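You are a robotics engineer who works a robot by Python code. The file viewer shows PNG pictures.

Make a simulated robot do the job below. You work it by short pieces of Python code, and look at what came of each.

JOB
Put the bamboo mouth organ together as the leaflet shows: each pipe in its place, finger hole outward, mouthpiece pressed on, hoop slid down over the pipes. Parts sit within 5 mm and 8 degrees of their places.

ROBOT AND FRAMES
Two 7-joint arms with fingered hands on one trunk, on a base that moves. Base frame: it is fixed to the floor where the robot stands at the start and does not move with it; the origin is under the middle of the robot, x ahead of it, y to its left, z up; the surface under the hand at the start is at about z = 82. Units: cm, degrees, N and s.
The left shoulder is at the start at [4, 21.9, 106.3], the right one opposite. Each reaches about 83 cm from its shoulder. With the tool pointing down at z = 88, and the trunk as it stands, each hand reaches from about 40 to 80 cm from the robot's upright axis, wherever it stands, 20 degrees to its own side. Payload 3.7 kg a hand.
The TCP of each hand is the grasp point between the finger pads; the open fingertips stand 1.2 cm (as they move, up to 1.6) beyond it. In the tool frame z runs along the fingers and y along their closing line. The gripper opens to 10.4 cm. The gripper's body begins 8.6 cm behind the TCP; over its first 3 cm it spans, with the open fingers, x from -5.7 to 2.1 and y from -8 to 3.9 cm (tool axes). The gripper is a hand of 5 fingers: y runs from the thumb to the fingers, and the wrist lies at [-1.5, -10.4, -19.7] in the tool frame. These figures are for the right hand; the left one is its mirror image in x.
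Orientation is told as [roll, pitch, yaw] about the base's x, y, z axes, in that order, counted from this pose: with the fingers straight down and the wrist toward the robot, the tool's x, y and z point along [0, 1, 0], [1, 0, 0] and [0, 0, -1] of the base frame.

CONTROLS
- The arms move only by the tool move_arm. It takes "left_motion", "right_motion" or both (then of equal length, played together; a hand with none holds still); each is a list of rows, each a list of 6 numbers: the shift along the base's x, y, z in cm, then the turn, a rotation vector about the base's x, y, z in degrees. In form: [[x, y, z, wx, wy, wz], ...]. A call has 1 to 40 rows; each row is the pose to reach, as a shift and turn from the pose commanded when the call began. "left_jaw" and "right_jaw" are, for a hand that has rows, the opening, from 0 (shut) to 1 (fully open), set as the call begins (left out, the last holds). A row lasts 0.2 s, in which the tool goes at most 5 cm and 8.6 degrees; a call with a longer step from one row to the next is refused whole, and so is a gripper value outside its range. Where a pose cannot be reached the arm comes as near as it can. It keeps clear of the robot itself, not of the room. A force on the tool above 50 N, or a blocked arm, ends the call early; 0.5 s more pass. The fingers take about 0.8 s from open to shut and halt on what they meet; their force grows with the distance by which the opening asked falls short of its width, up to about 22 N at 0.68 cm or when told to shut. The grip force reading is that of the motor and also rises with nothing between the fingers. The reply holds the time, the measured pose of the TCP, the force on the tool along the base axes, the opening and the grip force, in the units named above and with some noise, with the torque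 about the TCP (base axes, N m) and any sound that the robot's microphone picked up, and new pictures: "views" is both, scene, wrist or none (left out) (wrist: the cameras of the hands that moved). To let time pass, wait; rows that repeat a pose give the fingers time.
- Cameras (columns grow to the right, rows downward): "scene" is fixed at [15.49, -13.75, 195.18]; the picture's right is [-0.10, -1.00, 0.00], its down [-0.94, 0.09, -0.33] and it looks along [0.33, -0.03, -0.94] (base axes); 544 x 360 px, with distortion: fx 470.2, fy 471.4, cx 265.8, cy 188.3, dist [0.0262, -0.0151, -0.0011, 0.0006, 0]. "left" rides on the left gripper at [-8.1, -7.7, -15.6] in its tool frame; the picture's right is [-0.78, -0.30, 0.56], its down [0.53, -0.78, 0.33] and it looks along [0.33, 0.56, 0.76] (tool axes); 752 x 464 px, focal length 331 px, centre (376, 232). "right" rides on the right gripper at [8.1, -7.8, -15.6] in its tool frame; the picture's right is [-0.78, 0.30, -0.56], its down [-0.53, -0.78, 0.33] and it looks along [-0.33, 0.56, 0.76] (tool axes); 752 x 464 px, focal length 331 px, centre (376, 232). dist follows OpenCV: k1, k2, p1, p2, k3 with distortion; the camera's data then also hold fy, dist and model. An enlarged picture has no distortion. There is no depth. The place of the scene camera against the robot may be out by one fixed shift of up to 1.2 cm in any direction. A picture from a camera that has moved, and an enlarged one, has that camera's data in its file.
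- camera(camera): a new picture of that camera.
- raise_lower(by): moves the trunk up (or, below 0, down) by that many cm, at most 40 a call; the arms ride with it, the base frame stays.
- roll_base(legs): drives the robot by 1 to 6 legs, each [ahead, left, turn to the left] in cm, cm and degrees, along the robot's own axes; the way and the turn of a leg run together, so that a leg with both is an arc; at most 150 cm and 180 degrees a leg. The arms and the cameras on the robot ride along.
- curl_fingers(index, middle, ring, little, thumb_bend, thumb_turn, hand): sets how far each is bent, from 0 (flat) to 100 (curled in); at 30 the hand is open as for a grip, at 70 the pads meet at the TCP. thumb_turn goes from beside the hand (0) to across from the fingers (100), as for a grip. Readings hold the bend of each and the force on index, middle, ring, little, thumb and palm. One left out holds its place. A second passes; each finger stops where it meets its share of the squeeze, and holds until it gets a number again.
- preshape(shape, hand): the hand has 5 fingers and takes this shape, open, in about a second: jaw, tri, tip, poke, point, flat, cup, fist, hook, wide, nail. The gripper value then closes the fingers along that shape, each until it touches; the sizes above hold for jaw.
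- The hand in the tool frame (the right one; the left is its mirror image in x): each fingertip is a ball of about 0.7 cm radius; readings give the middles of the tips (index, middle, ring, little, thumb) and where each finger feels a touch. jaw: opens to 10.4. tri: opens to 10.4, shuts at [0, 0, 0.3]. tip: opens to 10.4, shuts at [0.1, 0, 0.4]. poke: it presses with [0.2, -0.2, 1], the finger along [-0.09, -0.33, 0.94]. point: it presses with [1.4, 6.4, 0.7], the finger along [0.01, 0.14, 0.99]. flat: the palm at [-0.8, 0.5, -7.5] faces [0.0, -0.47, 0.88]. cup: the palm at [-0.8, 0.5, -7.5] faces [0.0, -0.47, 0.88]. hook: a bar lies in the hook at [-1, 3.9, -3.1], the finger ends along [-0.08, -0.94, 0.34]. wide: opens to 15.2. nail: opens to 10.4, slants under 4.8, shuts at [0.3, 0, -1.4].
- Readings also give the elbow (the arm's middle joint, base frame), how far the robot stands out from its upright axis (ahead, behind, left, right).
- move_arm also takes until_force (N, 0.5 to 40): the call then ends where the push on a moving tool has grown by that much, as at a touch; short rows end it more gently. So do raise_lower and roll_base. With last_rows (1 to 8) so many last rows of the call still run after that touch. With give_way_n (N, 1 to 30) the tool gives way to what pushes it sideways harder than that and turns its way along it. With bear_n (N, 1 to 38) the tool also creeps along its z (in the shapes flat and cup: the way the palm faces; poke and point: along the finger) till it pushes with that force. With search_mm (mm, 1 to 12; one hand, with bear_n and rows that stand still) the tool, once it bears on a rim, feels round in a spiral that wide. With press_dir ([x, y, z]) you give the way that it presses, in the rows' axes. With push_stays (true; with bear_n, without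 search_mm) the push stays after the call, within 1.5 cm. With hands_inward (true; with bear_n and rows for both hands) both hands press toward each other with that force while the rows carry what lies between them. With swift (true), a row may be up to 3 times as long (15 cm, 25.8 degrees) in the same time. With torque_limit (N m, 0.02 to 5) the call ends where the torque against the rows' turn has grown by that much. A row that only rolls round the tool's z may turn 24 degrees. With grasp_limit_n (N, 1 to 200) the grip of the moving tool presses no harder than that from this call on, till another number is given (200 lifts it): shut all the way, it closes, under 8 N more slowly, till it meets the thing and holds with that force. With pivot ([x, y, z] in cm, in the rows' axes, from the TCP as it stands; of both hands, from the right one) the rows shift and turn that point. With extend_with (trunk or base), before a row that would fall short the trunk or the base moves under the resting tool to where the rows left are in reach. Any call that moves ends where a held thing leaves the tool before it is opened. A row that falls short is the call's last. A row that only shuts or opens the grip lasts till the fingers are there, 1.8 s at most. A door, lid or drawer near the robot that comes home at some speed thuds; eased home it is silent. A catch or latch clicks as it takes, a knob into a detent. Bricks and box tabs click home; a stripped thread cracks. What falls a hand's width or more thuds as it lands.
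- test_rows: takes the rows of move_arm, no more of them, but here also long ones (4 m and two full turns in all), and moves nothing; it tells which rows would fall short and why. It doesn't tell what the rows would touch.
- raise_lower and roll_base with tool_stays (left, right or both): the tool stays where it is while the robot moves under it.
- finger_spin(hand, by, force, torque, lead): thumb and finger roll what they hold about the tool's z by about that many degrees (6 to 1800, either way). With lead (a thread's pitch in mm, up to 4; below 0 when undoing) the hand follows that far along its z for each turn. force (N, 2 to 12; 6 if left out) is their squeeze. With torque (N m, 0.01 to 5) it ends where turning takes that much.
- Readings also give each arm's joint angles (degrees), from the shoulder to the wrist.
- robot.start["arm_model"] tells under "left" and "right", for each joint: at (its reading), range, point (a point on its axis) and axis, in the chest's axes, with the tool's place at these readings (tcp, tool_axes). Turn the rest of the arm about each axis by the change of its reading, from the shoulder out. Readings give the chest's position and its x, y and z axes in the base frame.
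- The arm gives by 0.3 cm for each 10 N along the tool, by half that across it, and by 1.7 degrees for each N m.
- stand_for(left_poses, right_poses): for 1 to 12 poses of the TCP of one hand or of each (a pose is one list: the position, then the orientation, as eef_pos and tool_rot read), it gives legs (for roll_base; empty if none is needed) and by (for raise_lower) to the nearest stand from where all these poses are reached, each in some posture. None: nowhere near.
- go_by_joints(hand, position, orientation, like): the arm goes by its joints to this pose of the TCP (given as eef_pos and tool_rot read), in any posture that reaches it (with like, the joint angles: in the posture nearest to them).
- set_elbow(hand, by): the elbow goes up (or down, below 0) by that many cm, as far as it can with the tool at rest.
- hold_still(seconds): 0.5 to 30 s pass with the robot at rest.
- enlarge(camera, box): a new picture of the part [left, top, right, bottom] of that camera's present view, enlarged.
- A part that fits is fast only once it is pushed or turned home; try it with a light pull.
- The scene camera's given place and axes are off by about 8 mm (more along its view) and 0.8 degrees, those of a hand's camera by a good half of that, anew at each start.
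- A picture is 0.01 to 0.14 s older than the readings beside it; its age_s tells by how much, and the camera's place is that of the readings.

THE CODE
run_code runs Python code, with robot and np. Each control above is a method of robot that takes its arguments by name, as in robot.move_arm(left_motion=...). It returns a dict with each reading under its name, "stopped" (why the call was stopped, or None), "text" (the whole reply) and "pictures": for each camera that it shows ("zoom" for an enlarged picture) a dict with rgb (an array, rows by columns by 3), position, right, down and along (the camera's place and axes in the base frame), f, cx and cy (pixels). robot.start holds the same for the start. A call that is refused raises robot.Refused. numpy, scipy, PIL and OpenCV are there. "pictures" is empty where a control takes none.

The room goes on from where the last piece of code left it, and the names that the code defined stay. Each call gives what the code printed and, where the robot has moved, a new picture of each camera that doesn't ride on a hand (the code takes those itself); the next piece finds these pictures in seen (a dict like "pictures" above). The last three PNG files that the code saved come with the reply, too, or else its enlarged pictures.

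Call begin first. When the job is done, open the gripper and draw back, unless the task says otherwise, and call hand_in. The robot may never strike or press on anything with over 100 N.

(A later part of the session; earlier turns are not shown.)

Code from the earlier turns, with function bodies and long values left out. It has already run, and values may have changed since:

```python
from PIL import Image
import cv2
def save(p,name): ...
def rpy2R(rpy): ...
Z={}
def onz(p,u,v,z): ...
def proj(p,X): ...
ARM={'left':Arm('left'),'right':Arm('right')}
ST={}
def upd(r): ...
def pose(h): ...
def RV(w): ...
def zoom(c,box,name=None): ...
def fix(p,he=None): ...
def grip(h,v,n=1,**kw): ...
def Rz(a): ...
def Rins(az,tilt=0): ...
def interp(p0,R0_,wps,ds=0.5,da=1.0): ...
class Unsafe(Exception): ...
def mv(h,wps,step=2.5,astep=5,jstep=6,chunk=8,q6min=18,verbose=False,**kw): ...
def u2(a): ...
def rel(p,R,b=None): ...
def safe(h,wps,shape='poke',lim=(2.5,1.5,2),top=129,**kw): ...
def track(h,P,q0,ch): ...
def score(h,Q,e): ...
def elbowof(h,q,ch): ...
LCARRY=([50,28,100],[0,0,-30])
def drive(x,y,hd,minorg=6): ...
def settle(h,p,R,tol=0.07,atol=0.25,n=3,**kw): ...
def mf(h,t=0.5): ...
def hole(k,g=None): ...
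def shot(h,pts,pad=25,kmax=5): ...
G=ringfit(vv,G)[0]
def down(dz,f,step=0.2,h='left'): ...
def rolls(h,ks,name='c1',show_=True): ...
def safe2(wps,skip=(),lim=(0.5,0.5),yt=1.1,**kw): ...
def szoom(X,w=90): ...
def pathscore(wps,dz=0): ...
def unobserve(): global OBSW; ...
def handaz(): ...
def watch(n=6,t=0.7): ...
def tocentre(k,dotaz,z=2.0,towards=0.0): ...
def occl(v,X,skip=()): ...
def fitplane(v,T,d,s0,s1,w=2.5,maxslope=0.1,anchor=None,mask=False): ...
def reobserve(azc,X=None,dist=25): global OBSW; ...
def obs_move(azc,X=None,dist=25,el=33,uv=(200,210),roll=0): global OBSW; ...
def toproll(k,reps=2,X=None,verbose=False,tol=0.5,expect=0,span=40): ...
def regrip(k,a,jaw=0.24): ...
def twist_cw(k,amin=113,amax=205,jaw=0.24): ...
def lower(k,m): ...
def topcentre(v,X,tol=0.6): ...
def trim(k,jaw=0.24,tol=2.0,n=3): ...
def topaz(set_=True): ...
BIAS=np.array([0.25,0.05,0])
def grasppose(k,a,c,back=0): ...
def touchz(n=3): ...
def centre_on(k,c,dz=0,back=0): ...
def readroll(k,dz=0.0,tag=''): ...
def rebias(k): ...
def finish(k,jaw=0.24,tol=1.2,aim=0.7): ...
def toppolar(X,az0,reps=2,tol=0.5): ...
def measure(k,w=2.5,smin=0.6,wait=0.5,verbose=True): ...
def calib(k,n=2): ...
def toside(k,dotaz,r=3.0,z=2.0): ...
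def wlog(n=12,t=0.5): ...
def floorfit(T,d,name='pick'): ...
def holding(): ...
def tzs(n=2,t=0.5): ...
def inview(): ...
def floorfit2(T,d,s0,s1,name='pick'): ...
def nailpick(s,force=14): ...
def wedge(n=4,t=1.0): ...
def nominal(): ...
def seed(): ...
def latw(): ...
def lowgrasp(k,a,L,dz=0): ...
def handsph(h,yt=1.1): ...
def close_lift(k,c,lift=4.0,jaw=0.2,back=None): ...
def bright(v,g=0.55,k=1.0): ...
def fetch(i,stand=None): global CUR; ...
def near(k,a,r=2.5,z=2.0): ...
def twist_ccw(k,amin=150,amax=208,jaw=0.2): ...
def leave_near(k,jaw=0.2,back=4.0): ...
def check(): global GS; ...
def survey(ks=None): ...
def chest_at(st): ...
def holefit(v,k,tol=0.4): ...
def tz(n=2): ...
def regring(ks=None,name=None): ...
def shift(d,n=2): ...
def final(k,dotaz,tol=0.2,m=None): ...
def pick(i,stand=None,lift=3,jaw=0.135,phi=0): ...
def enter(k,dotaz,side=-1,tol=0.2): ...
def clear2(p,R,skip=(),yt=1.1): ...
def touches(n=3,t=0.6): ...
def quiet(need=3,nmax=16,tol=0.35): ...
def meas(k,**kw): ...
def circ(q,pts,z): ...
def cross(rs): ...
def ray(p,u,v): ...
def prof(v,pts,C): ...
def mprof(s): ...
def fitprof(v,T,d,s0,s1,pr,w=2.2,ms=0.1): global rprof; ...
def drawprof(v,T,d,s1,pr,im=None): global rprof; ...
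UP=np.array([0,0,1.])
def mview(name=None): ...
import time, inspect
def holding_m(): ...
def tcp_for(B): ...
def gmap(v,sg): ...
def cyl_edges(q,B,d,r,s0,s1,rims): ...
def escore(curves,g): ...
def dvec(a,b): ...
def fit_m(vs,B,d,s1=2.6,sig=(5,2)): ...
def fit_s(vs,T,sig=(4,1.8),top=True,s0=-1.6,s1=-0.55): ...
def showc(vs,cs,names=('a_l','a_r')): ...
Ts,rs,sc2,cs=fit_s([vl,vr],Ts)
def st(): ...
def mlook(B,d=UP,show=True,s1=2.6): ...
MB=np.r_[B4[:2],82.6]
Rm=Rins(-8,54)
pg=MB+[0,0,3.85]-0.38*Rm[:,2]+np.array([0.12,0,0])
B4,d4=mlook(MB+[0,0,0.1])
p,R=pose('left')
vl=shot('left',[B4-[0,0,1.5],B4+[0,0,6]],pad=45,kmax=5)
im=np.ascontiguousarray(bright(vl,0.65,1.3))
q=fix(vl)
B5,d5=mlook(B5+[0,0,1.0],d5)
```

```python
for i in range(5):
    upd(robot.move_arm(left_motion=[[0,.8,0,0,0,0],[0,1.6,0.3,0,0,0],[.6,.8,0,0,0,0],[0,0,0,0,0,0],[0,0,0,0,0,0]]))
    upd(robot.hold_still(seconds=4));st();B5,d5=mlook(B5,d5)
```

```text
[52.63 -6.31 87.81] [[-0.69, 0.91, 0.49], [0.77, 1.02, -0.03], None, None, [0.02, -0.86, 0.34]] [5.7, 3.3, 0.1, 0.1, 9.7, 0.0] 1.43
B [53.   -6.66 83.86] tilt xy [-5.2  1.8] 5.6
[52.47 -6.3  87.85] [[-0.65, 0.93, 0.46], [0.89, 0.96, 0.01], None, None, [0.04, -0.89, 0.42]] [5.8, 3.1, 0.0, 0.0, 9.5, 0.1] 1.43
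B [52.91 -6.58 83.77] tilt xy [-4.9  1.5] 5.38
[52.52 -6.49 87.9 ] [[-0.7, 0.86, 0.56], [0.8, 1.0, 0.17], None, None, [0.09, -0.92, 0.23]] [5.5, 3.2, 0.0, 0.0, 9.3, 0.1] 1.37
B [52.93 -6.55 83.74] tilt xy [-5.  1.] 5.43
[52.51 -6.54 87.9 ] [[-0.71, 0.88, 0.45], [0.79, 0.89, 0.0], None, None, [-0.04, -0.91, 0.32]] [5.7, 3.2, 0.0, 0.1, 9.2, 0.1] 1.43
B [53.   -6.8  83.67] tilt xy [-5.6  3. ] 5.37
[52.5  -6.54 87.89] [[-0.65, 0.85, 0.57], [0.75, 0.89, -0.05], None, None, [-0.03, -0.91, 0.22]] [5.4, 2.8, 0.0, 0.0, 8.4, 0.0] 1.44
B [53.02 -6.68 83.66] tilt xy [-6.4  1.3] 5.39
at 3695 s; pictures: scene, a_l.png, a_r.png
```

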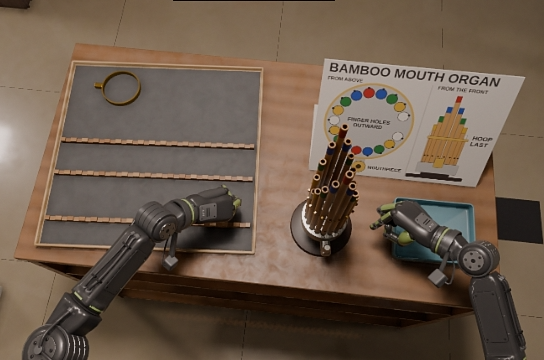

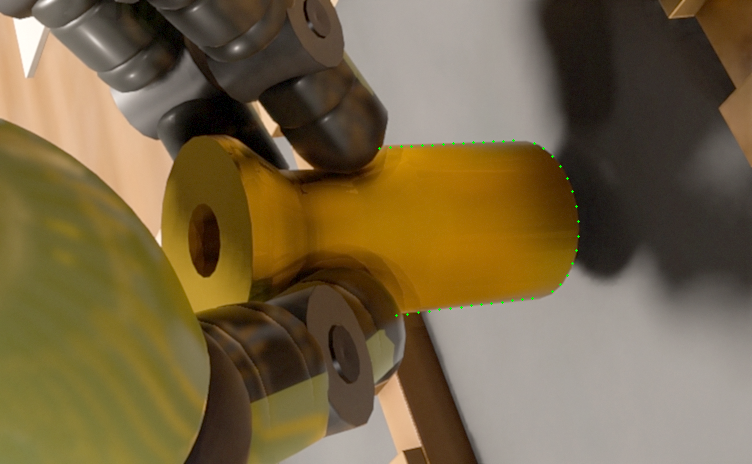

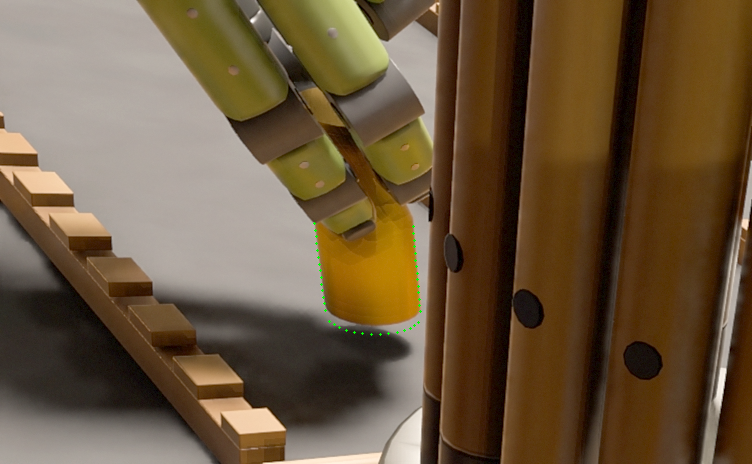

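```python
p,R=pose('left');Bt=R.T@(B5-p);dt=R.T@d5;print(Bt,dt)
def upright(az):
    R_=Rins(az,54);d=R_@dt;w=np.cross(d,UP);return RV(np.degrees(np.arcsin(np.linalg.norm(w)))*w/np.linalg.norm(w))@R_
for az in(-4,-12,-20,-28,-36):
    Ru=upright(az);ps=[np.r_[Ts[:2],z]-Ru@Bt for z in(92.5,91,89.4)]
    W=[(np.array([46,-10,87.5])-Ru@Bt,Ru),(np.array([36.5,-19,92])-Ru@Bt,Ru),(np.array([36,-27.5,92.7])-Ru@Bt,Ru)]+[(q,Ru) for q in ps]
    print(az,pathscore(W),[round(float(clear2(w[0]+BIAS*0.8,w[1],yt=1.35)[0]),2) for w in W])
```

```text
[-2.07  0.04  3.73] [ 0.5  -0.   -0.87]
-4 32 [11.04, 4.83, 1.83, 0.69, 0.69, 0.69]
-12 33 [11.12, 5.05, 2.3, 0.84, 0.84, 0.84]
-20 34 [10.95, 5.35, 2.71, 1.01, 1.01, 1.01]
-28 34 [10.87, 5.64, 2.88, 1.21, 1.21, 1.21]
-36 34 [10.88, 6.01, 3.07, 1.13, 1.13, 1.13]
at 3695 s; pictures: none, as the robot has not moved
```

```python
def holding_m():
    f=ST['left_finger forces'];t=np.array(ST['left_fingertips'],float);w=t[0,1]-t[4,1]
    if min(f[0]+f[1],f[4])<4 or not 2.2<w<3.8: raise Unsafe('grip lost? %s %s'%(f,w))
Ru=upright(-20);p,R=pose('left')
W=[(p+[0,0,2.5],R),(np.array([46,-10,87.8])-Ru@Bt,Ru),(np.array([36.8,-19,92])-Ru@Bt,Ru),(np.array([36.2,-27.5,92.8])-Ru@Bt,Ru),(np.r_[Ts[:2],92.5]-Ru@Bt+[-0.1,0,0],Ru)]
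safe2(W,lim=(0.6,0.5),yt=1.35,step=1.3,astep=3,chunk=32);st();holding_m()
def both(show=True):
    global Ts,Bt,dt
    p,R=pose('left');B=p+R@Bt;d=R@dt;pts=[Ts-[0,0,2.3],B+[0,0,3.6]]
    vl=shot('left',pts,pad=28,kmax=6);vr=shot('right',pts,pad=14,kmax=6)
    B_,d_,s_,c_=fit_m([vl,vr],B,d,2.2,sig=(8,4,2));T_,r_,s2,c2=fit_s([vl,vr],Ts,sig=(6,3,1.8))
    if show: showc([vl,vr],[c_,c2])
    print('B',B_,'tilt',np.round(np.degrees(d_[:2]),1),s_,'| T',T_,round(r_,2),s2,'| err',B_-T_);return B_,d_,T_,(vl,vr)
Bq,dq,Tq,VS=both()
```

```text
[ 37.63 -29.31  96.7 ] [[-0.74, 0.85, 0.51], [0.74, 0.91, 0.07], None, None, [-0.09, -0.89, 0.4]] [5.3, 3.0, 0.1, 0.0, 8.3, 0.1] 1.21
B [ 37.62 -29.78  92.51] tilt [0.4 0.3] 5.46 | T [ 37.69 -29.57  91.29] 0.84 4.84 | err [-0.07 -0.21  1.23]
at 3700 s; pictures: scene, a_l.png, a_r.png
```

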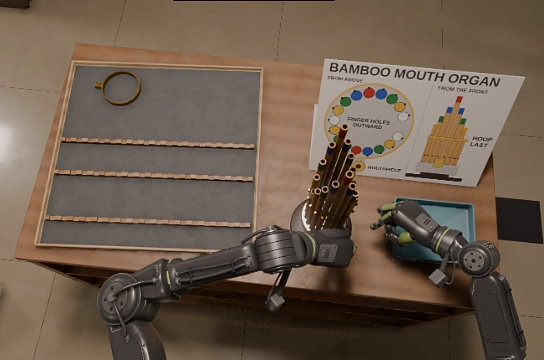

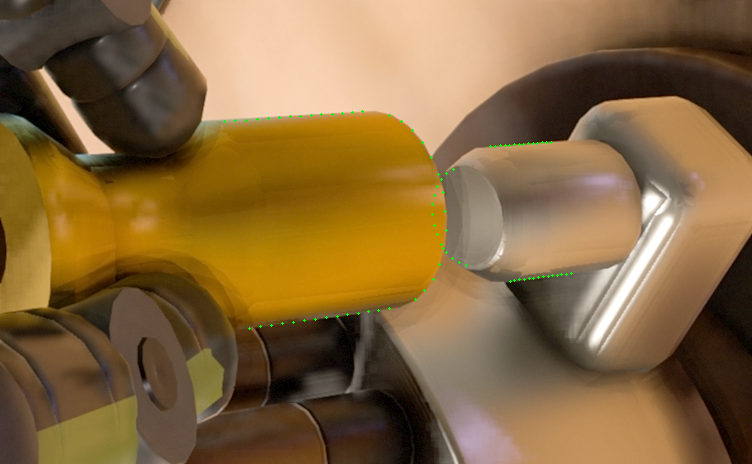

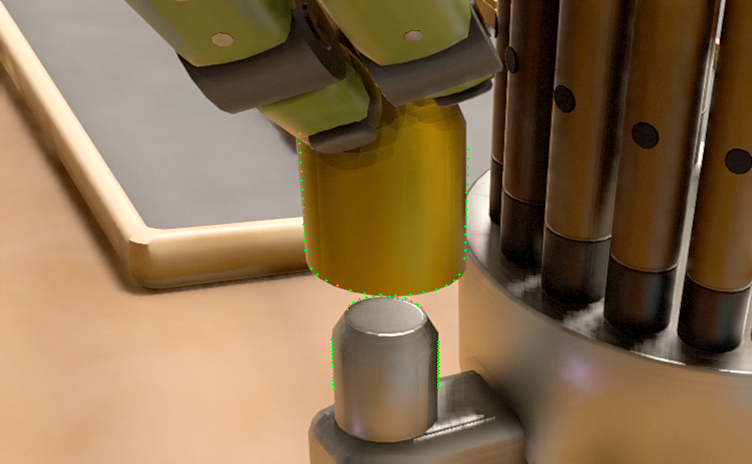

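```python
p,R=pose('left');Bt=R.T@(Bq-p);dt=R.T@dq;Ts=Tq.copy()
shift([0.06,0.19,-0.85],n=4);st();holding_m()
def both2(show=True):
    p,R=pose('left');B=p+R@Bt;d=R@dt;pts=[Ts-[0,0,2.3],B+[0,0,3.6]]
    vl=shot('left',pts,pad=28,kmax=6);vr=shot('right',pts,pad=14,kmax=6)
    B_,d_,s_,c_=fit_m([vl,vr],B,d,2.2,sig=(8,4,2));T_,r_,s2,c2=fit_s([vl,vr],Ts,sig=(6,3,1.8),top=False,s0=-1.7,s1=-0.9)
    if show: showc([vl,vr],[c_,c2])
    print('B',B_,'tilt',np.round(np.degrees(d_[:2]),1),s_,'| T',T_,round(r_,2),s2,'| err',B_-T_);return B_,d_,T_,(vl,vr)
Bq,dq,Tq,VS=both2()
```

```text
[ 37.57 -29.14  95.85] [[-0.7, 0.82, 0.52], [0.77, 0.97, 0.14], None, None, [-0.09, -0.83, 0.39]] [5.3, 2.9, 0.0, 0.1, 8.2, 0.0] 1.21
B [ 37.65 -29.51  91.56] tilt [-0.9  1.7] 5.38 | T [ 37.67 -29.6   91.29] 0.82 3.68 | err [-0.02  0.09  0.28]
at 3701 s; pictures: scene, a_l.png, a_r.png
```

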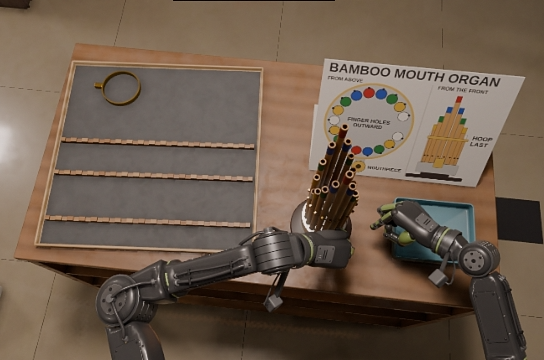

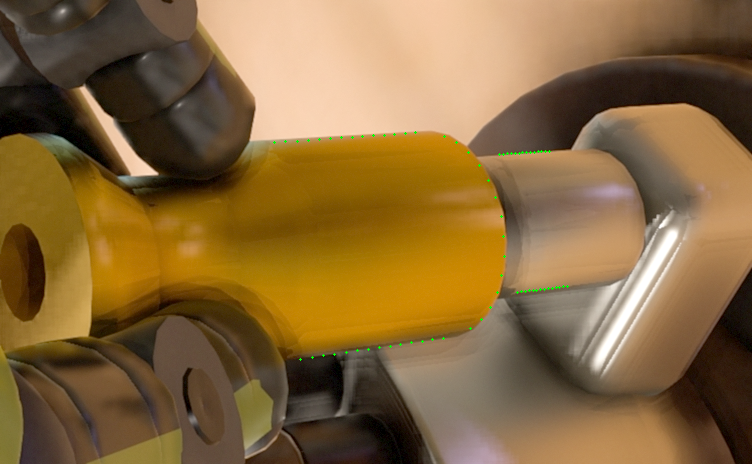

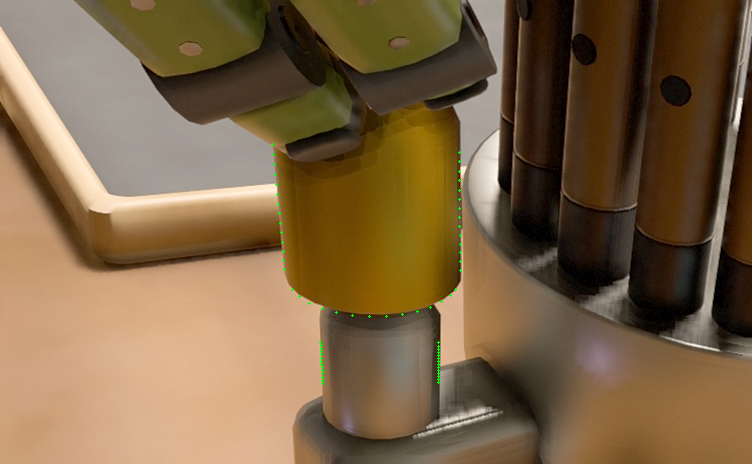

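```python
p,R=pose('left');Bt=R.T@(Bq-p);dt=R.T@dq
shift([0.03,-0.06,0]);r=down(2.4,3,step=0.15);st();print(mf('left'))
Bq,dq,Tq,VS=both2()
```

```text
down 1.47 of 2.4 F [0.0, -0.2, -1.5] stop True []
[ 37.59 -29.38  94.37] [[-0.71, 0.73, 0.55], [0.76, 0.92, 0.08], None, None, [0.05, -0.98, 0.4]] [5.4, 3.0, 0.1, 0.1, 8.2, 0.0] 1.22
[-0.18  0.04 -1.36]
B [ 37.75 -29.54  90.11] tilt [-1.9  0.5] 4.87 | T [ 37.7  -29.51  92.8 ] 1.18 3.82 | err [ 0.05 -0.03 -2.69]
at 3705 s; pictures: scene, a_l.png, a_r.png
```

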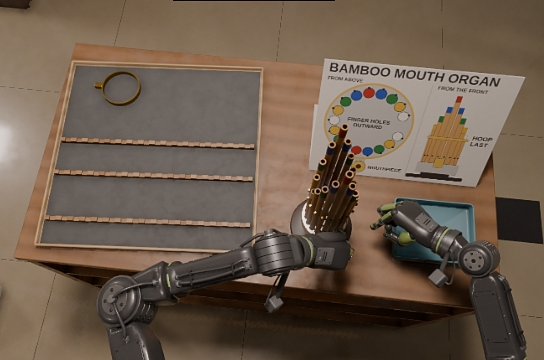

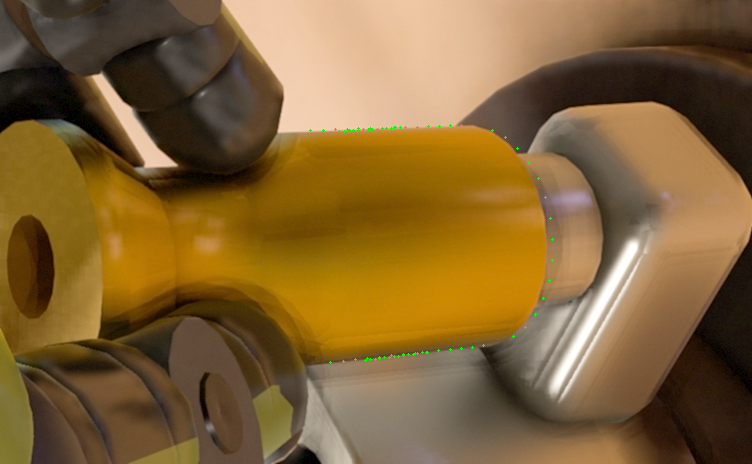

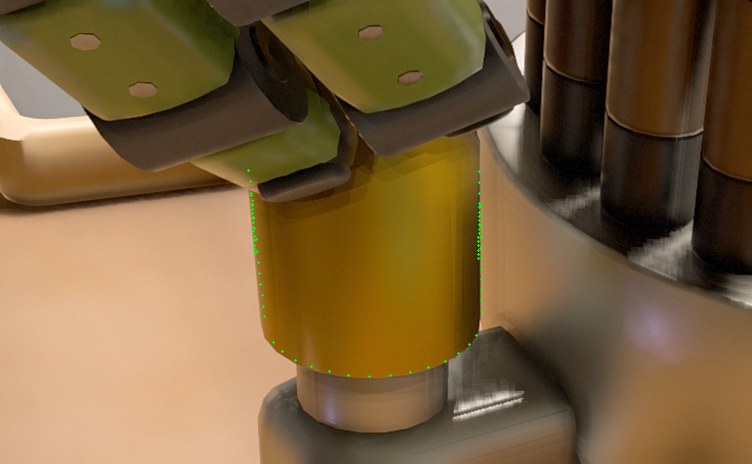

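```python
r=down(1.0,8,step=0.1);st();print(mf('left'));print(r['text'][:300])
p,R=pose('left')
def both3(zb):
    B=np.r_[Ts[:2],zb];pts=[Ts-[0,0,2.8],B+[0,0,4.6]]
    vl=shot('left',pts,pad=28,kmax=6);vr=shot('right',pts,pad=14,kmax=6)
    B_,d_,s_,c_=fit_m([vl,vr],B,UP,2.2,sig=(8,4,2));showc([vl,vr],[c_]);print('B',B_,'tilt',np.round(np.degrees(d_[:2]),1),s_);return B_,d_
Bq,dq=both3((p+R@Bt)[2]+0.1)
```

```text
down 0.63 of 1.0 F [-0.2, 0.5, 5.1] stop False []
[ 37.59 -29.33  93.75] [[-0.74, 0.83, 0.5], [0.79, 0.92, 0.19], None, None, [-0.02, -0.81, 0.46]] [6.7, 3.1, 0.0, 0.1, 9.8, 0.0] 1.23
[-0.37  0.45  6.08]
t: 3707.8
left_eef_pos: [37.59, -29.33, 93.75]
left_tool_rot: [29.7, 0.4, -109.9]
left_contact_force: [-0.2, 0.5, 5.1]
left_torque: [-0.01, 0.0, 0.0]
left_opening: 1.23
left_grasp_force: 9.9
left_shape: tri
left_bend: [67.0, 65.0, 100.0, 100.0, 66.0, 100.0]
left_finger forces: [6.7, 3.1, 0.0, 0.1, 9
B [ 37.72 -29.55  89.51] tilt [-0.7  0.4] 5.41
at 3708 s; pictures: scene, a_l.png, a_r.png
```

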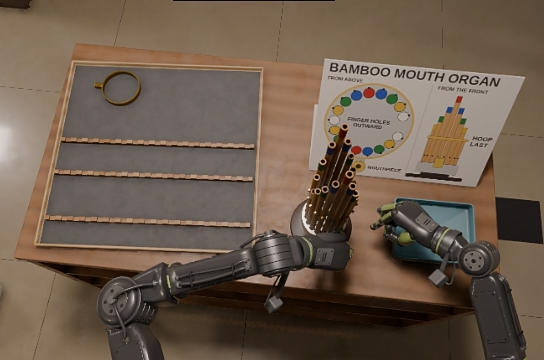

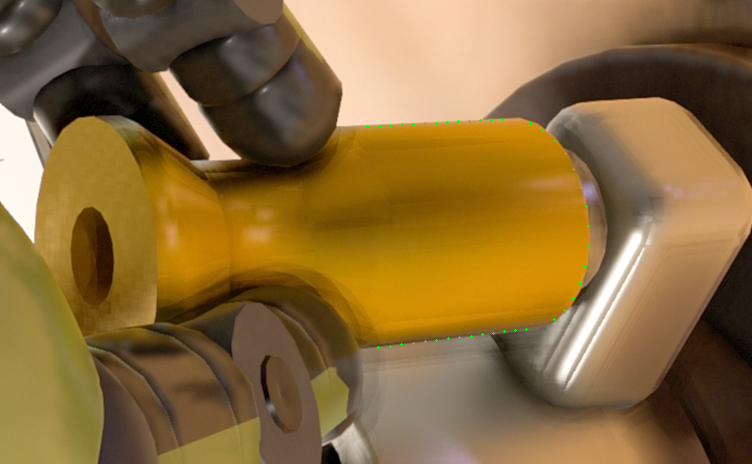

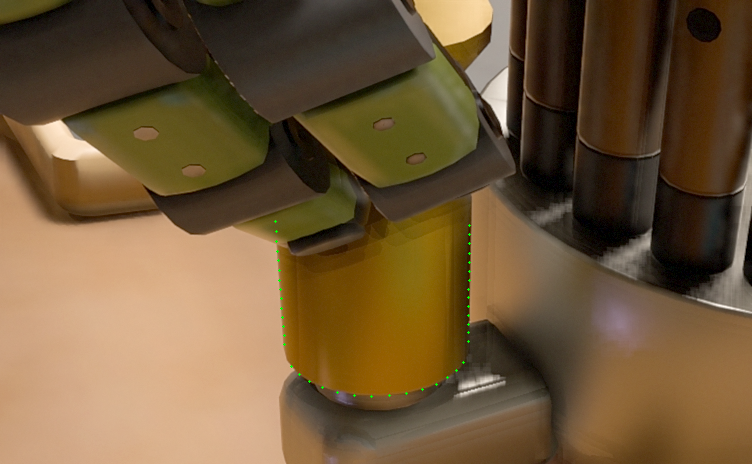

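```python
def dn(dz,f):
    r=down(dz,f,step=0.08);print([l for l in r['text'].split('\n') if not l.startswith(('left_','right_','t:','chest','robot x','stands','trunk','left joints','right joints'))]);st();print(mf('left'));return r
r=dn(0.45,8)
Bq,dq=both3(89.3)
```

```text
down 0.27 of 0.45 F [-1.3, 0.4, 9.8] stop False []
[]
[ 37.56 -29.3   93.48] [[-0.7, 0.8, 0.53], [0.73, 0.91, 0.23], None, None, [0.09, -0.89, 0.4]] [7.4, 3.3, 0.1, 0.0, 10.4, 0.1] 1.25
[-0.68  0.19  9.61]
B [ 37.65 -29.42  89.37] tilt [-0.8  0.1] 4.9
at 3710 s; pictures: scene, a_l.png, a_r.png
```

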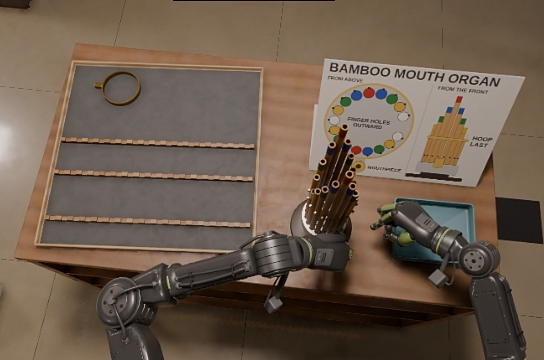

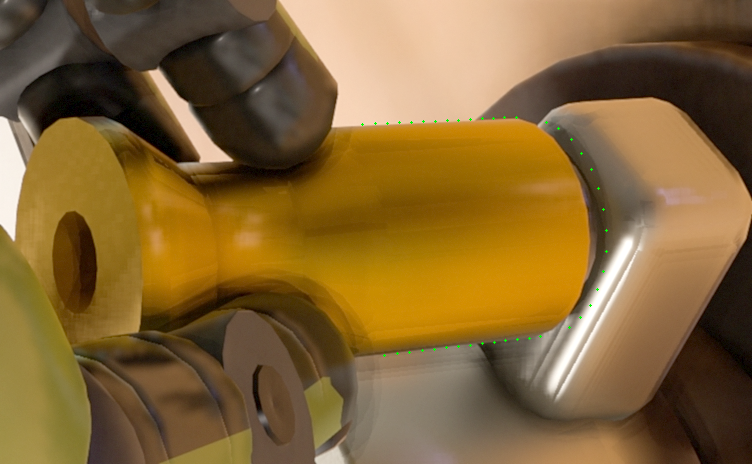

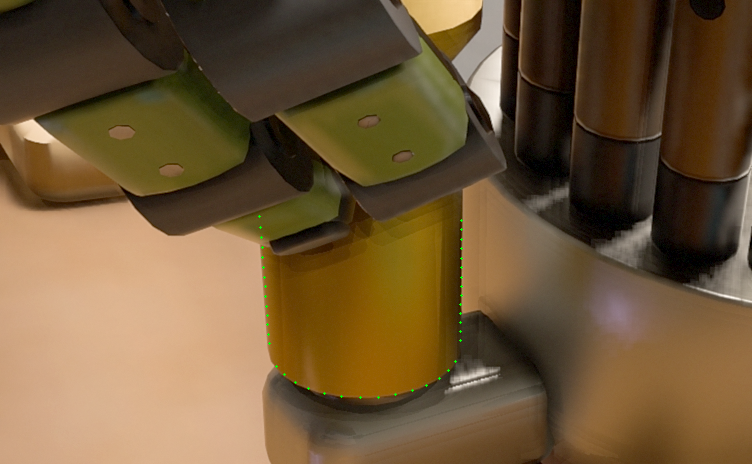

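```python
r=dn(0.5,8)
Bq,dq=both3(89.2)
```

```text
down 0.43 of 0.5 F [1.1, -0.5, 8.9] stop False ['heard: snap']
['heard: snap']
[ 37.66 -29.33  93.05] [[-0.77, 0.86, 0.47], [0.74, 0.94, 0.17], None, None, [-0.07, -0.88, 0.41]] [7.9, 3.5, 0.0, 0.0, 9.9, 0.0] 1.3
[-0.02 -0.15 10.43]
B [ 37.62 -29.49  89.01] tilt [-0.8  1.2] 5.39
at 3712 s; pictures: scene, a_l.png, a_r.png
```

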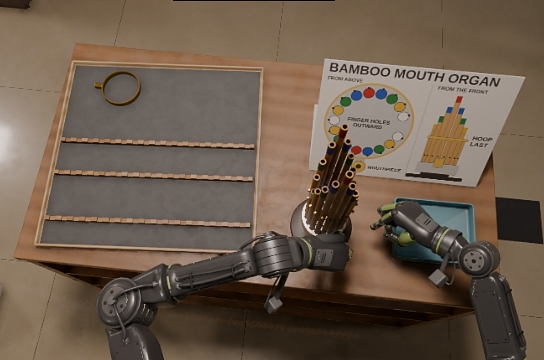

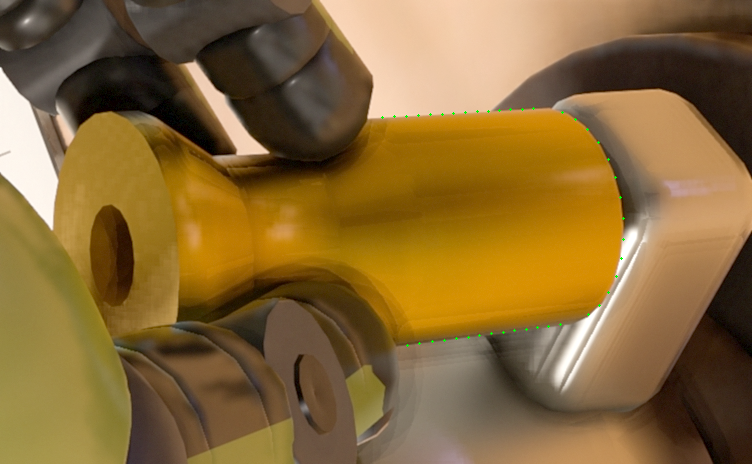

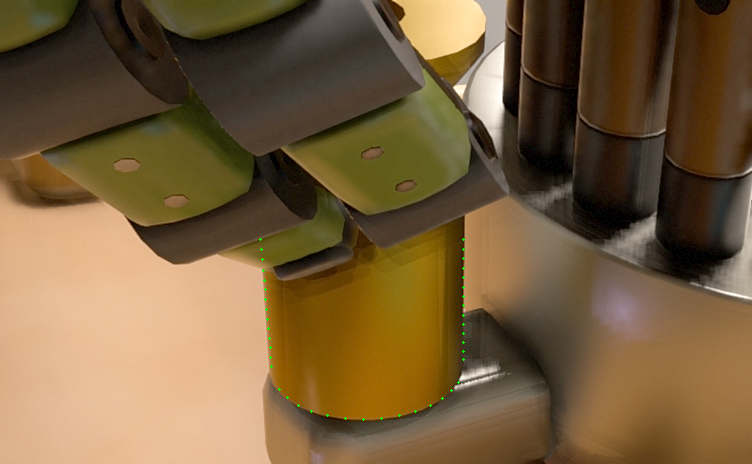

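```python
r=dn(0.16,5);Bq,dq=both3(89.0)
for i in range(8):
    shift([0,0,0.13]);f=mf('left',0.5);print(np.round(pose('left')[0],2),f)
    if f[2]<-2.0: break
Bq,dq=both3(89.0)
```

```text
down 0.16 of 0.16 F [-0.4, -0.5, 14.0] stop False []
[]
[ 37.59 -29.32  92.89] [[-0.7, 0.8, 0.47], [0.67, 0.89, 0.17], None, None, [0.04, -1.02, 0.44]] [8.3, 3.6, 0.0, 0.1, 10.6, 0.0] 1.31
[ 0.57 -0.19 13.26]
B [ 37.7  -29.34  88.85] tilt [-0.5  1.1] 4.74
[ 37.59 -29.34  92.91] [ 0.57  0.44 11.11]
[ 37.59 -29.32  92.92] [-0.1  -0.43  9.48]
[ 37.6  -29.36  93.  ] [0.04 0.22 7.26]
[ 37.6  -29.36  93.01] [0.37 0.11 6.08]
[ 37.6  -29.33  93.03] [ 0.39 -0.87  4.83]
[ 37.6  -29.26  93.14] [-0.04 -0.84  2.85]
[ 37.6  -29.27  93.16] [ 0.06 -0.44  1.45]
[ 37.61 -29.28  93.19] [-0.25  0.22 -1.37]
B [ 37.72 -29.47  88.93] tilt [-0.6  1. ] 5.28
at 3722 s; pictures: scene, a_l.png, a_r.png
```

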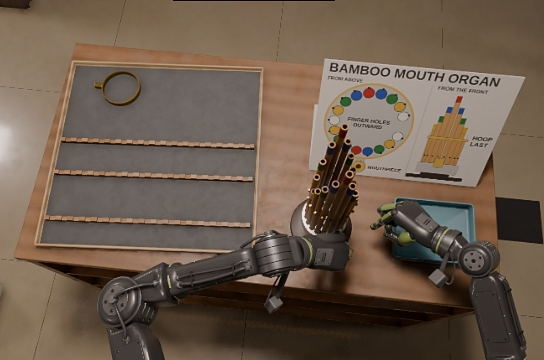

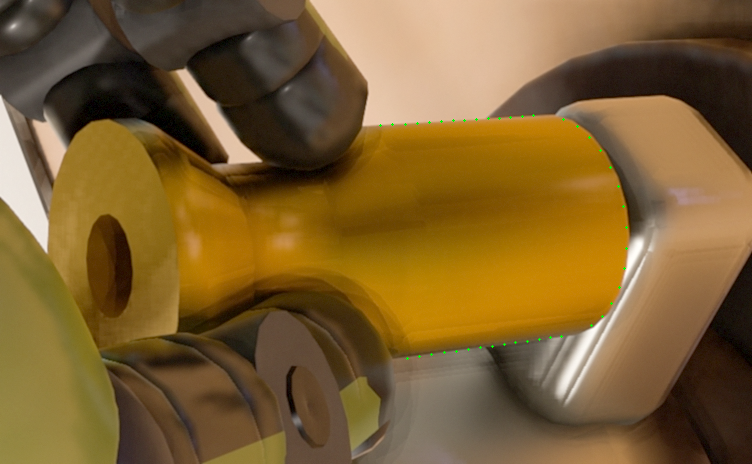

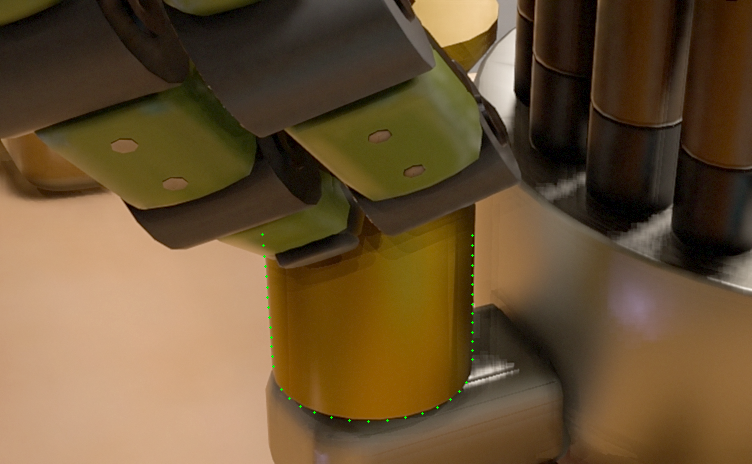

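```python
shift([0,0,0.13]);print(mf('left',0.5),pose('left')[0]);Bq,dq=both3(89.0)
shift([0,0,-0.16]);print(mf('left',0.5))
r=grip('left',0.38,n=3);st()
p,R=pose('left');back=-u2(-20)
safe2([(p+2.0*back+[0,0,0.6],R),(p+6*back+[0,1,3],R)],lim=(-1.5,0),yt=2.7,step=0.8,astep=3,chunk=20,until_force=3);st()
Bq,dq=both3(89.0)
```

```text
[-0.76  0.32 -4.61] [ 37.56 -29.36  93.26]
B [ 37.65 -29.61  88.93] tilt [-0.4  0.5] 5.03
[-1.4   0.64 -3.89]
[ 37.63 -29.34  93.26] [[-0.68, 0.79, 0.5], [0.85, 0.87, 0.04], None, None, [0.02, -0.9, 0.45]] [0.1, 0.0, 0.0, 0.0, 0.0, 0.1] 4.17
[ 31.95 -26.22  96.27] [[-0.68, 0.79, 0.5], [0.85, 0.87, 0.04], None, None, [0.02, -0.9, 0.45]] [0.0, 0.0, 0.1, 0.0, 0.0, 0.1] 4.13
B [ 37.7  -29.48  88.96] tilt [0.2 0.8] 5.13
at 3729 s; pictures: scene, a_l.png, a_r.png
```

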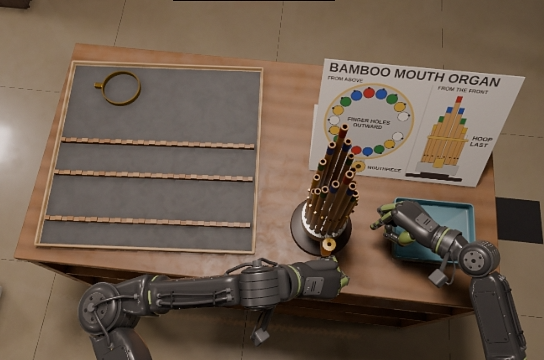

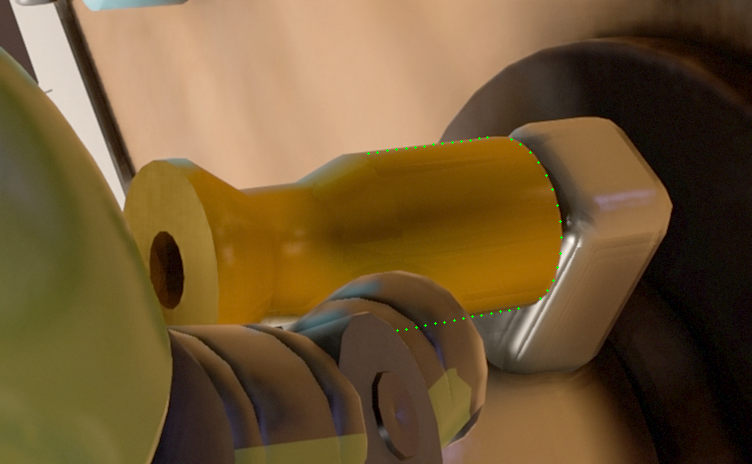

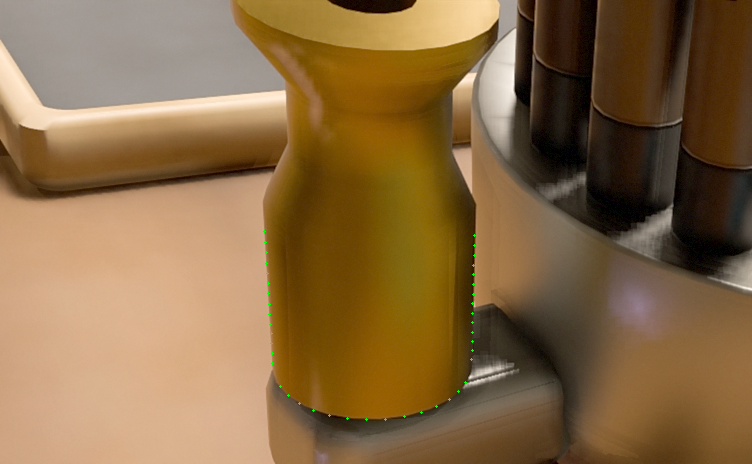

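```python
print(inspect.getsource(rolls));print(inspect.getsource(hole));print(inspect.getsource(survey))
for k in range(1,18):
    h_=hole(G,k) if 'g' in inspect.signature(hole).parameters else hole(k)
    print(k,np.round(h_,2) if not isinstance(h_,tuple) else h_)
```

```text
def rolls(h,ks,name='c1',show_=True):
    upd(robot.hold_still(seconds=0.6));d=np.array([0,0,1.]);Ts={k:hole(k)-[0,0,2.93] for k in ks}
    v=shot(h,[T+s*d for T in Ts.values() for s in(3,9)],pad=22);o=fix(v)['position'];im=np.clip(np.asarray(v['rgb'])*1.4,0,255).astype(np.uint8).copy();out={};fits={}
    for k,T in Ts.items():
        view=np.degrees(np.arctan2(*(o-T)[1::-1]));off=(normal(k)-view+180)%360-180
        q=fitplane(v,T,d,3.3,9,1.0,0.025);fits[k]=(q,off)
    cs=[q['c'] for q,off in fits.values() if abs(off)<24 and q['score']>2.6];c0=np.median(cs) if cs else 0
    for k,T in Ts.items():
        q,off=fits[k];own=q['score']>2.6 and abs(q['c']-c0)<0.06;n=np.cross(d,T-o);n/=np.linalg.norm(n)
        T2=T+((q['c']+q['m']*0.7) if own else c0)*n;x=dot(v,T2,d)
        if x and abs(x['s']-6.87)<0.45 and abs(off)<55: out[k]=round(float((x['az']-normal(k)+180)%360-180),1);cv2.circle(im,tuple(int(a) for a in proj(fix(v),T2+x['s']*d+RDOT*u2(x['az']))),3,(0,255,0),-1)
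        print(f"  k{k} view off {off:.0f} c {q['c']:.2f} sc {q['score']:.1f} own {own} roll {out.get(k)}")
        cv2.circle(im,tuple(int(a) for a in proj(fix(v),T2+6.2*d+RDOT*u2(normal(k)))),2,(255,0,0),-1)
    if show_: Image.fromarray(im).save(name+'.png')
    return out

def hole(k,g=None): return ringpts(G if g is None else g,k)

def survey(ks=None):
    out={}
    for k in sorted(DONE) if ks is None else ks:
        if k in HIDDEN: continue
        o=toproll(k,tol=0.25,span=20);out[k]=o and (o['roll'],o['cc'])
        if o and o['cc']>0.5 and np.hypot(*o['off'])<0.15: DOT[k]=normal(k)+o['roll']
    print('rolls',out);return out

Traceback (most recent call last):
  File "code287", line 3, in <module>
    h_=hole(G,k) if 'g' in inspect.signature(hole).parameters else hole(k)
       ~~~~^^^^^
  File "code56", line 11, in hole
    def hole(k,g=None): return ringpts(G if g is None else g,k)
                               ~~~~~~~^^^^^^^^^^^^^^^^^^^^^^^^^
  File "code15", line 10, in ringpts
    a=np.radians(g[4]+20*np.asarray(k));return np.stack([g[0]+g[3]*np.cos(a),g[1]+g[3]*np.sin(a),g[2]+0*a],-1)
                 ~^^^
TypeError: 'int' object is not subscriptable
at 3729 s; pictures: none, as the robot has not moved
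```

```python
safe('left',[(np.array([30,-18,99]),Rins(-10,50)),rel(*LCARRY)],'tri',step=3,astep=6)
print(rolls('right',[14,15,16,17]))
XC=np.r_[G[:2],95.5];obs_move(240,XC,24,el=28)
print(rolls('right',[15,16,17,1],name='c2'))
survey();
```

```text
k14 view off -46 c 0.04 sc 2.8 own True roll 7.9
  k15 view off -23 c 0.01 sc 2.9 own True roll 3.5
  k16 view off 1 c 0.01 sc 2.9 own True roll -2.2
  k17 view off 25 c -0.00 sc 2.9 own True roll -4.3
{14: 7.9, 15: 3.5, 16: -2.2, 17: -4.3}
obs score 1
Traceback (most recent call last):
  File "code288", line 3, in <module>
    XC=np.r_[G[:2],95.5];obs_move(240,XC,24,el=28)
                         ~~~~~~~~^^^^^^^^^^^^^^^^^
  File "code137", line 34, in obs_move
    if s<5: raise Unsafe('observer posture')
            ^^^^^^^^^^^^^^^^^^^^^^^^^^^^^^^^
Unsafe: observer posture
at 3733 s; pictures: scene, c1.png
```

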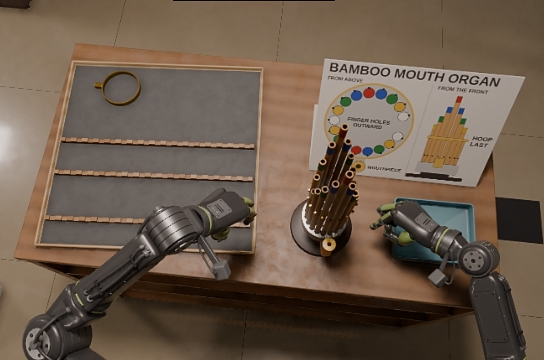

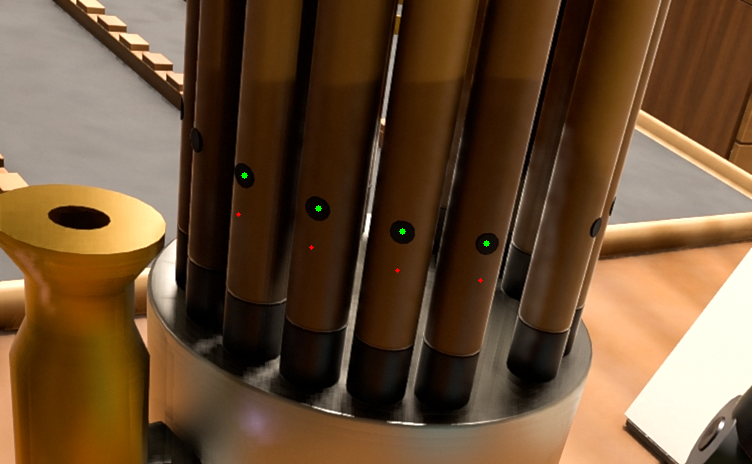

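```python
unobserve();survey()
z=szoom(np.r_[88.5,19.5,83],w=90);save(z,'hoop_s.png')
z=szoom(np.r_[G[:2],110],w=200);save(z,'org_s.png')
lf=zoom('scene',[400,70,520,190],'leaf')
```

```text
rolls {2: (-1.9, 0.44), 3: (0.3, 0.6), 4: (0.6, 0.71), 5: (-1.0, 0.73), 6: (-0.8, 0.7), 7: (0.4, 0.73), 8: (1.7, 0.81), 10: (-0.5, 0.65), 11: (-0.2, 0.77), 12: (0.0, 0.72), 13: (1.4, 0.66), 14: (0.8, 0.73), 15: (0.4, 0.48)}
at 3738 s; pictures: scene, hoop_s.png, org_s.png, leaf.png
```

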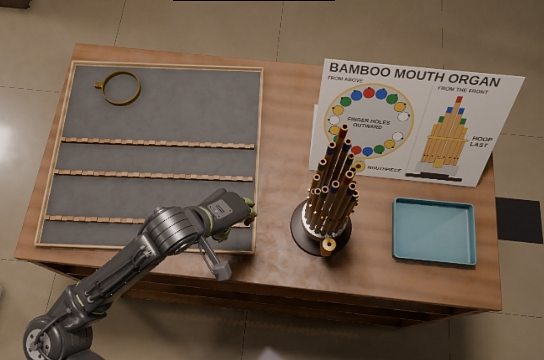

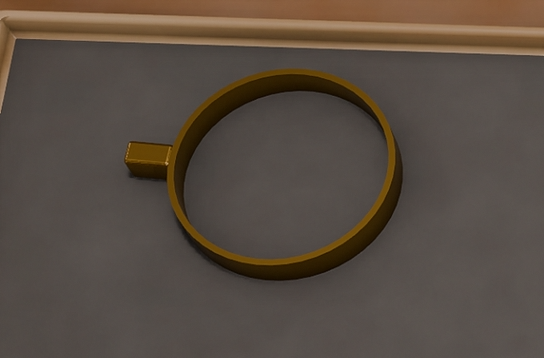

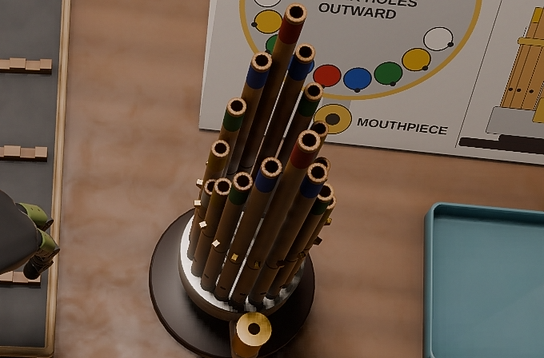

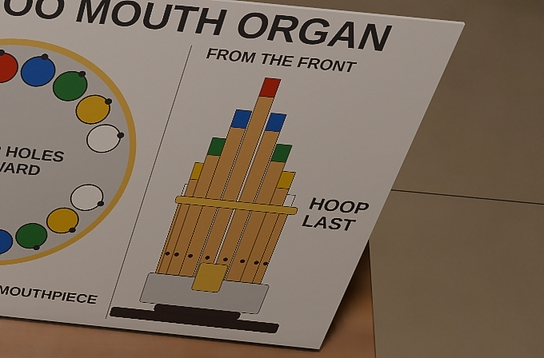

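```python
def Rh(phi,lam):
    x=np.cos(np.radians(lam))*u2(phi)-np.sin(np.radians(lam))*UP;z=-np.cos(np.radians(lam))*UP-np.sin(np.radians(lam))*u2(phi);return np.c_[x,np.cross(z,x),z]
print(Rh(90,0),rpy2R([0,0,0]))
print(ARM['left'].rng,ST['left_joint angles'],ST['chest position'],ST['trunk travel left (down, up)'])
sc=fix(dict(seen['scene'],h='scene'))
for nm,(u,v_),z in [('far left corner',(72,61),84),('near left corner',(35,247),84),('far right corner',(263,68),84)]:
    print(nm,onz(sc,u,v_,z))
```

```text
[[ 0.  1. -0.]
 [ 1. -0. -0.]
 [ 0.  0. -1.]] [[ 0.  1.  0.]
 [ 1.  0.  0.]
 [ 0.  0. -1.]]
[[ -66.  170.]
 [ -23.  147.]
 [-147.  147.]
 [   2.  144.]
 [-164.  164.]
 [-115.  115.]
 [-172.  172.]] [81.3, 63.2, -57.5, 103.2, 86.0, -78.5, 8.7] [-14.69, -15.31, 108.71] [-32.5, 14.6]
far left corner [98.3  32.19 84.  ]
near left corner [46.33 38.98 84.  ]
far right corner [ 90.6  -20.22  84.  ]
at 3738 s; pictures: none, as the robot has not moved
```

```python
q0=np.array(ST['left_joint angles']);cz=ST['chest position'][2]
TABP=np.array([89.65,24.4,83.2])
def chs(st,z): return np.array([st[0],st[1],z]),Rz(st[2])
res=[]
for stn in [(6.6,24,-72),(6.1,24,-54),(5,18,-60),(4,14,-60),(4,14,-75),(6.6,24,-40),(8,32,-60)]:
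    for lam in(20,):
        Rp=Rh(80,lam);c0=rel(*LCARRY,stn);W=[(TABP+[0,0,12],Rp),(TABP,Rp)]
        Q,e=track('left',interp(*c0,W,3,6),q0,chs(stn,cz));print(stn,lam,round(score('left',Q,e)),np.round(Q[-1]),np.round(elbowof('left',Q[-1],chs(stn,cz))))
```

```text
(6.6, 24, -72) 20 16 [  79.  110. -101.   67.  113.  -31.   17.] [ 55.  45. 110.]
(6.1, 24, -54) 20 25 [ 57.  81. -65.  58.  94. -40.  25.] [ 55.  47. 106.]
(5, 18, -60) 20 20 [ 62.  94. -84.  55. 122. -35.   4.] [ 53.  42. 109.]
(4, 14, -60) 20 23 [ 64.  93. -88.  46. 134. -38.  -9.] [ 53.  37. 109.]
(4, 14, -75) 20 21 [ 100.  115. -109.   44.  121.  -46.  -12.] [ 52.  35. 106.]
(6.6, 24, -40) 20 26 [ 66.  55. -58.  46.  78. -49.  21.] [ 54.  46. 102.]
(8, 32, -60) 20 22 [ 57.  86. -69.  69.  84. -37.  44.] [ 58.  52. 107.]
at 3738 s; pictures: none, as the robot has not moved
```

```python
res=[]
for stn in [(-15,-15,-24),(-8,-5,-40),(-3,5,-55),(4,14,-60),(6.1,24,-54),(6.6,24,-72),(-10,-25,-10),(-15,-30,-24)]:
  for zc in(114,122):
    for phi in(30,50,70,86):
        Rp=Rh(phi,22);pt=np.r_[G[:2],0]+6.2*u2(phi)
        c0=rel([50,28,100+zc-cz],LCARRY[1],stn);ch=chs(stn,zc)
        W=[(c0[0]*[1,1,0]+[0,0,132],Rp),(pt+[0,0,131],Rp)]
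        Q,e=track('left',interp(*c0,W,4,8),q0,ch);s1=score('left',Q,e)
        if s1<0: continue
        Q2,e2=track('left',interp(*W[-1],[(pt+[0,0,105.7],Rp)],3,6),Q[-1],ch);s2=score('left',Q2,e2)
        res.append((round(min(s1,s2)),round(s1),round(s2),stn,zc,phi,np.round(Q2[0]),np.round(Q2[-1])))
res.sort(key=lambda r:-r[0])
for r_ in res[:20]: print(r_)
```

```text
(18, 18, 28, (-15, -15, -24), 122, 70, array([101.,  34., -60.,  73.,  76., -87.,  48.]), array([ 75.,  44., -65.,  91.,  64., -64.,  56.]))
(18, 18, 26, (-8, -5, -40), 122, 50, array([ 99.,  43., -57.,  80.,  82., -89.,  44.]), array([ 72.,  54., -62.,  98.,  71., -63.,  49.]))
(18, 18, 26, (-3, 5, -55), 122, 30, array([ 99.,  46., -55.,  74.,  86., -89.,  31.]), array([ 70.,  58., -59.,  92.,  80., -62.,  33.]))
(18, 18, 27, (4, 14, -60), 122, 30, array([100.,  39., -58.,  75.,  80., -88.,  43.]), array([ 73.,  50., -63.,  93.,  70., -63.,  48.]))
(18, 18, 29, (-10, -25, -10), 122, 70, array([100.,  33., -59.,  79.,  84., -86.,  45.]), array([ 75.,  42., -66.,  97.,  69., -64.,  50.]))
(18, 18, 24, (-10, -25, -10), 122, 86, array([101.,  34., -60.,  90.,  75., -91.,  67.]), array([ 76.,  44., -70., 107.,  56., -71.,  76.]))
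(18, 18, 24, (-15, -30, -24), 122, 70, array([ 98.,  54., -54.,  81.,  85., -91.,  38.]), array([ 68.,  67., -59.,  99.,  79., -59.,  41.]))
(17, 17, 29, (-15, -15, -24), 122, 50, array([102.,  27., -58.,  51.,  87., -86.,  17.]), array([ 75.,  38., -61.,  73.,  82., -64.,  20.]))
(17, 17, 22, (-15, -30, -24), 122, 50, array([100.,  46., -53.,  61.,  93., -93.,  10.]), array([ 69.,  58., -55.,  81.,  94., -66.,   7.]))
(16, 16, 26, (-8, -5, -40), 122, 30, array([100.,  36., -56.,  61.,  92., -89.,  15.]), array([ 72.,  47., -58.,  80.,  88., -66.,  14.]))
(16, 16, 30, (6.1, 24, -54), 122, 50, array([104.,  14., -65.,  58.,  65., -85.,  62.]), array([ 81.,  24., -73.,  78.,  52., -69.,  76.]))
(16, 16, 28, (6.6, 24, -72), 122, 30, array([101.,  40., -58.,  68.,  74., -87.,  44.]), array([ 74.,  51., -63.,  87.,  66., -63.,  53.]))
(15, 15, 22, (-3, 5, -55), 122, 50, array([ 99.,  50., -56.,  90.,  76., -93.,  59.]), array([ 71.,  62., -64., 107.,  62., -66.,  68.]))
(14, 14, 22, (-15, -15, -24), 122, 86, array([102.,  35., -61.,  83.,  68., -93.,  70.]), array([ 76.,  45., -69., 101.,  52., -73.,  82.]))
(14, 14, 19, (-8, -5, -40), 122, 70, array([101.,  44., -58.,  93.,  72., -96.,  70.]), array([ 74.,  55., -67., 111.,  54., -73.,  82.]))
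(14, 14, 20, (4, 14, -60), 122, 50, array([101.,  41., -60.,  89.,  70., -95.,  70.]), array([ 75.,  51., -68., 106.,  53., -73.,  81.]))
(14, 14, 20, (-15, -30, -24), 122, 86, array([ 99.,  57., -55.,  93.,  76., -95.,  59.]), array([ 70.,  70., -63., 110.,  63., -64.,  69.]))
(13, 13, 28, (-10, -25, -10), 122, 50, array([101.,  25., -58.,  59.,  94., -87.,  15.]), array([ 75.,  35., -62.,  79.,  87., -66.,  15.]))
(10, 10, 23, (-15, -15, -24), 114, 70, array([111.,  27., -59.,  56.,  77., -92.,  41.]), array([ 84.,  42., -63.,  88.,  70., -73.,  54.]))
(10, 10, 19, (-8, -5, -40), 114, 50, array([110.,  36., -56.,  65.,  82., -96.,  39.]), array([ 81.,  52., -59.,  95.,  76., -73.,  48.]))
at 3738 s; pictures: none, as the robot has not moved
```

```python
r=upd(robot.preshape(shape='tip',hand='left'));SHAPE='tip';grip('left',0.3,n=2,grasp_limit_n=200)
print(drive(6.1,24,-54))
Rp=Rh(80,20);W=[(TABP+[0,0,9],Rp)];print(pathscore(W+[(TABP,Rp)]))
safe('left',W,'tri',step=3,astep=6);print(ST['left_joint angles'])
HC=np.array([88.3,18.3,83.6])
v=shot('left',[HC+7.5*u2(a) for a in range(0,360,45)],pad=15);Z['h1']=v;save(v,'h1.png');save(v['full'],'h1f.png')
```

```text
[6.23, 24.3, -53.6]
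25
[63.6, 82.0, -54.3, 61.0, 84.8, -55.6, 27.5]
at 3749 s; pictures: scene, h1.png, h1f.png
```

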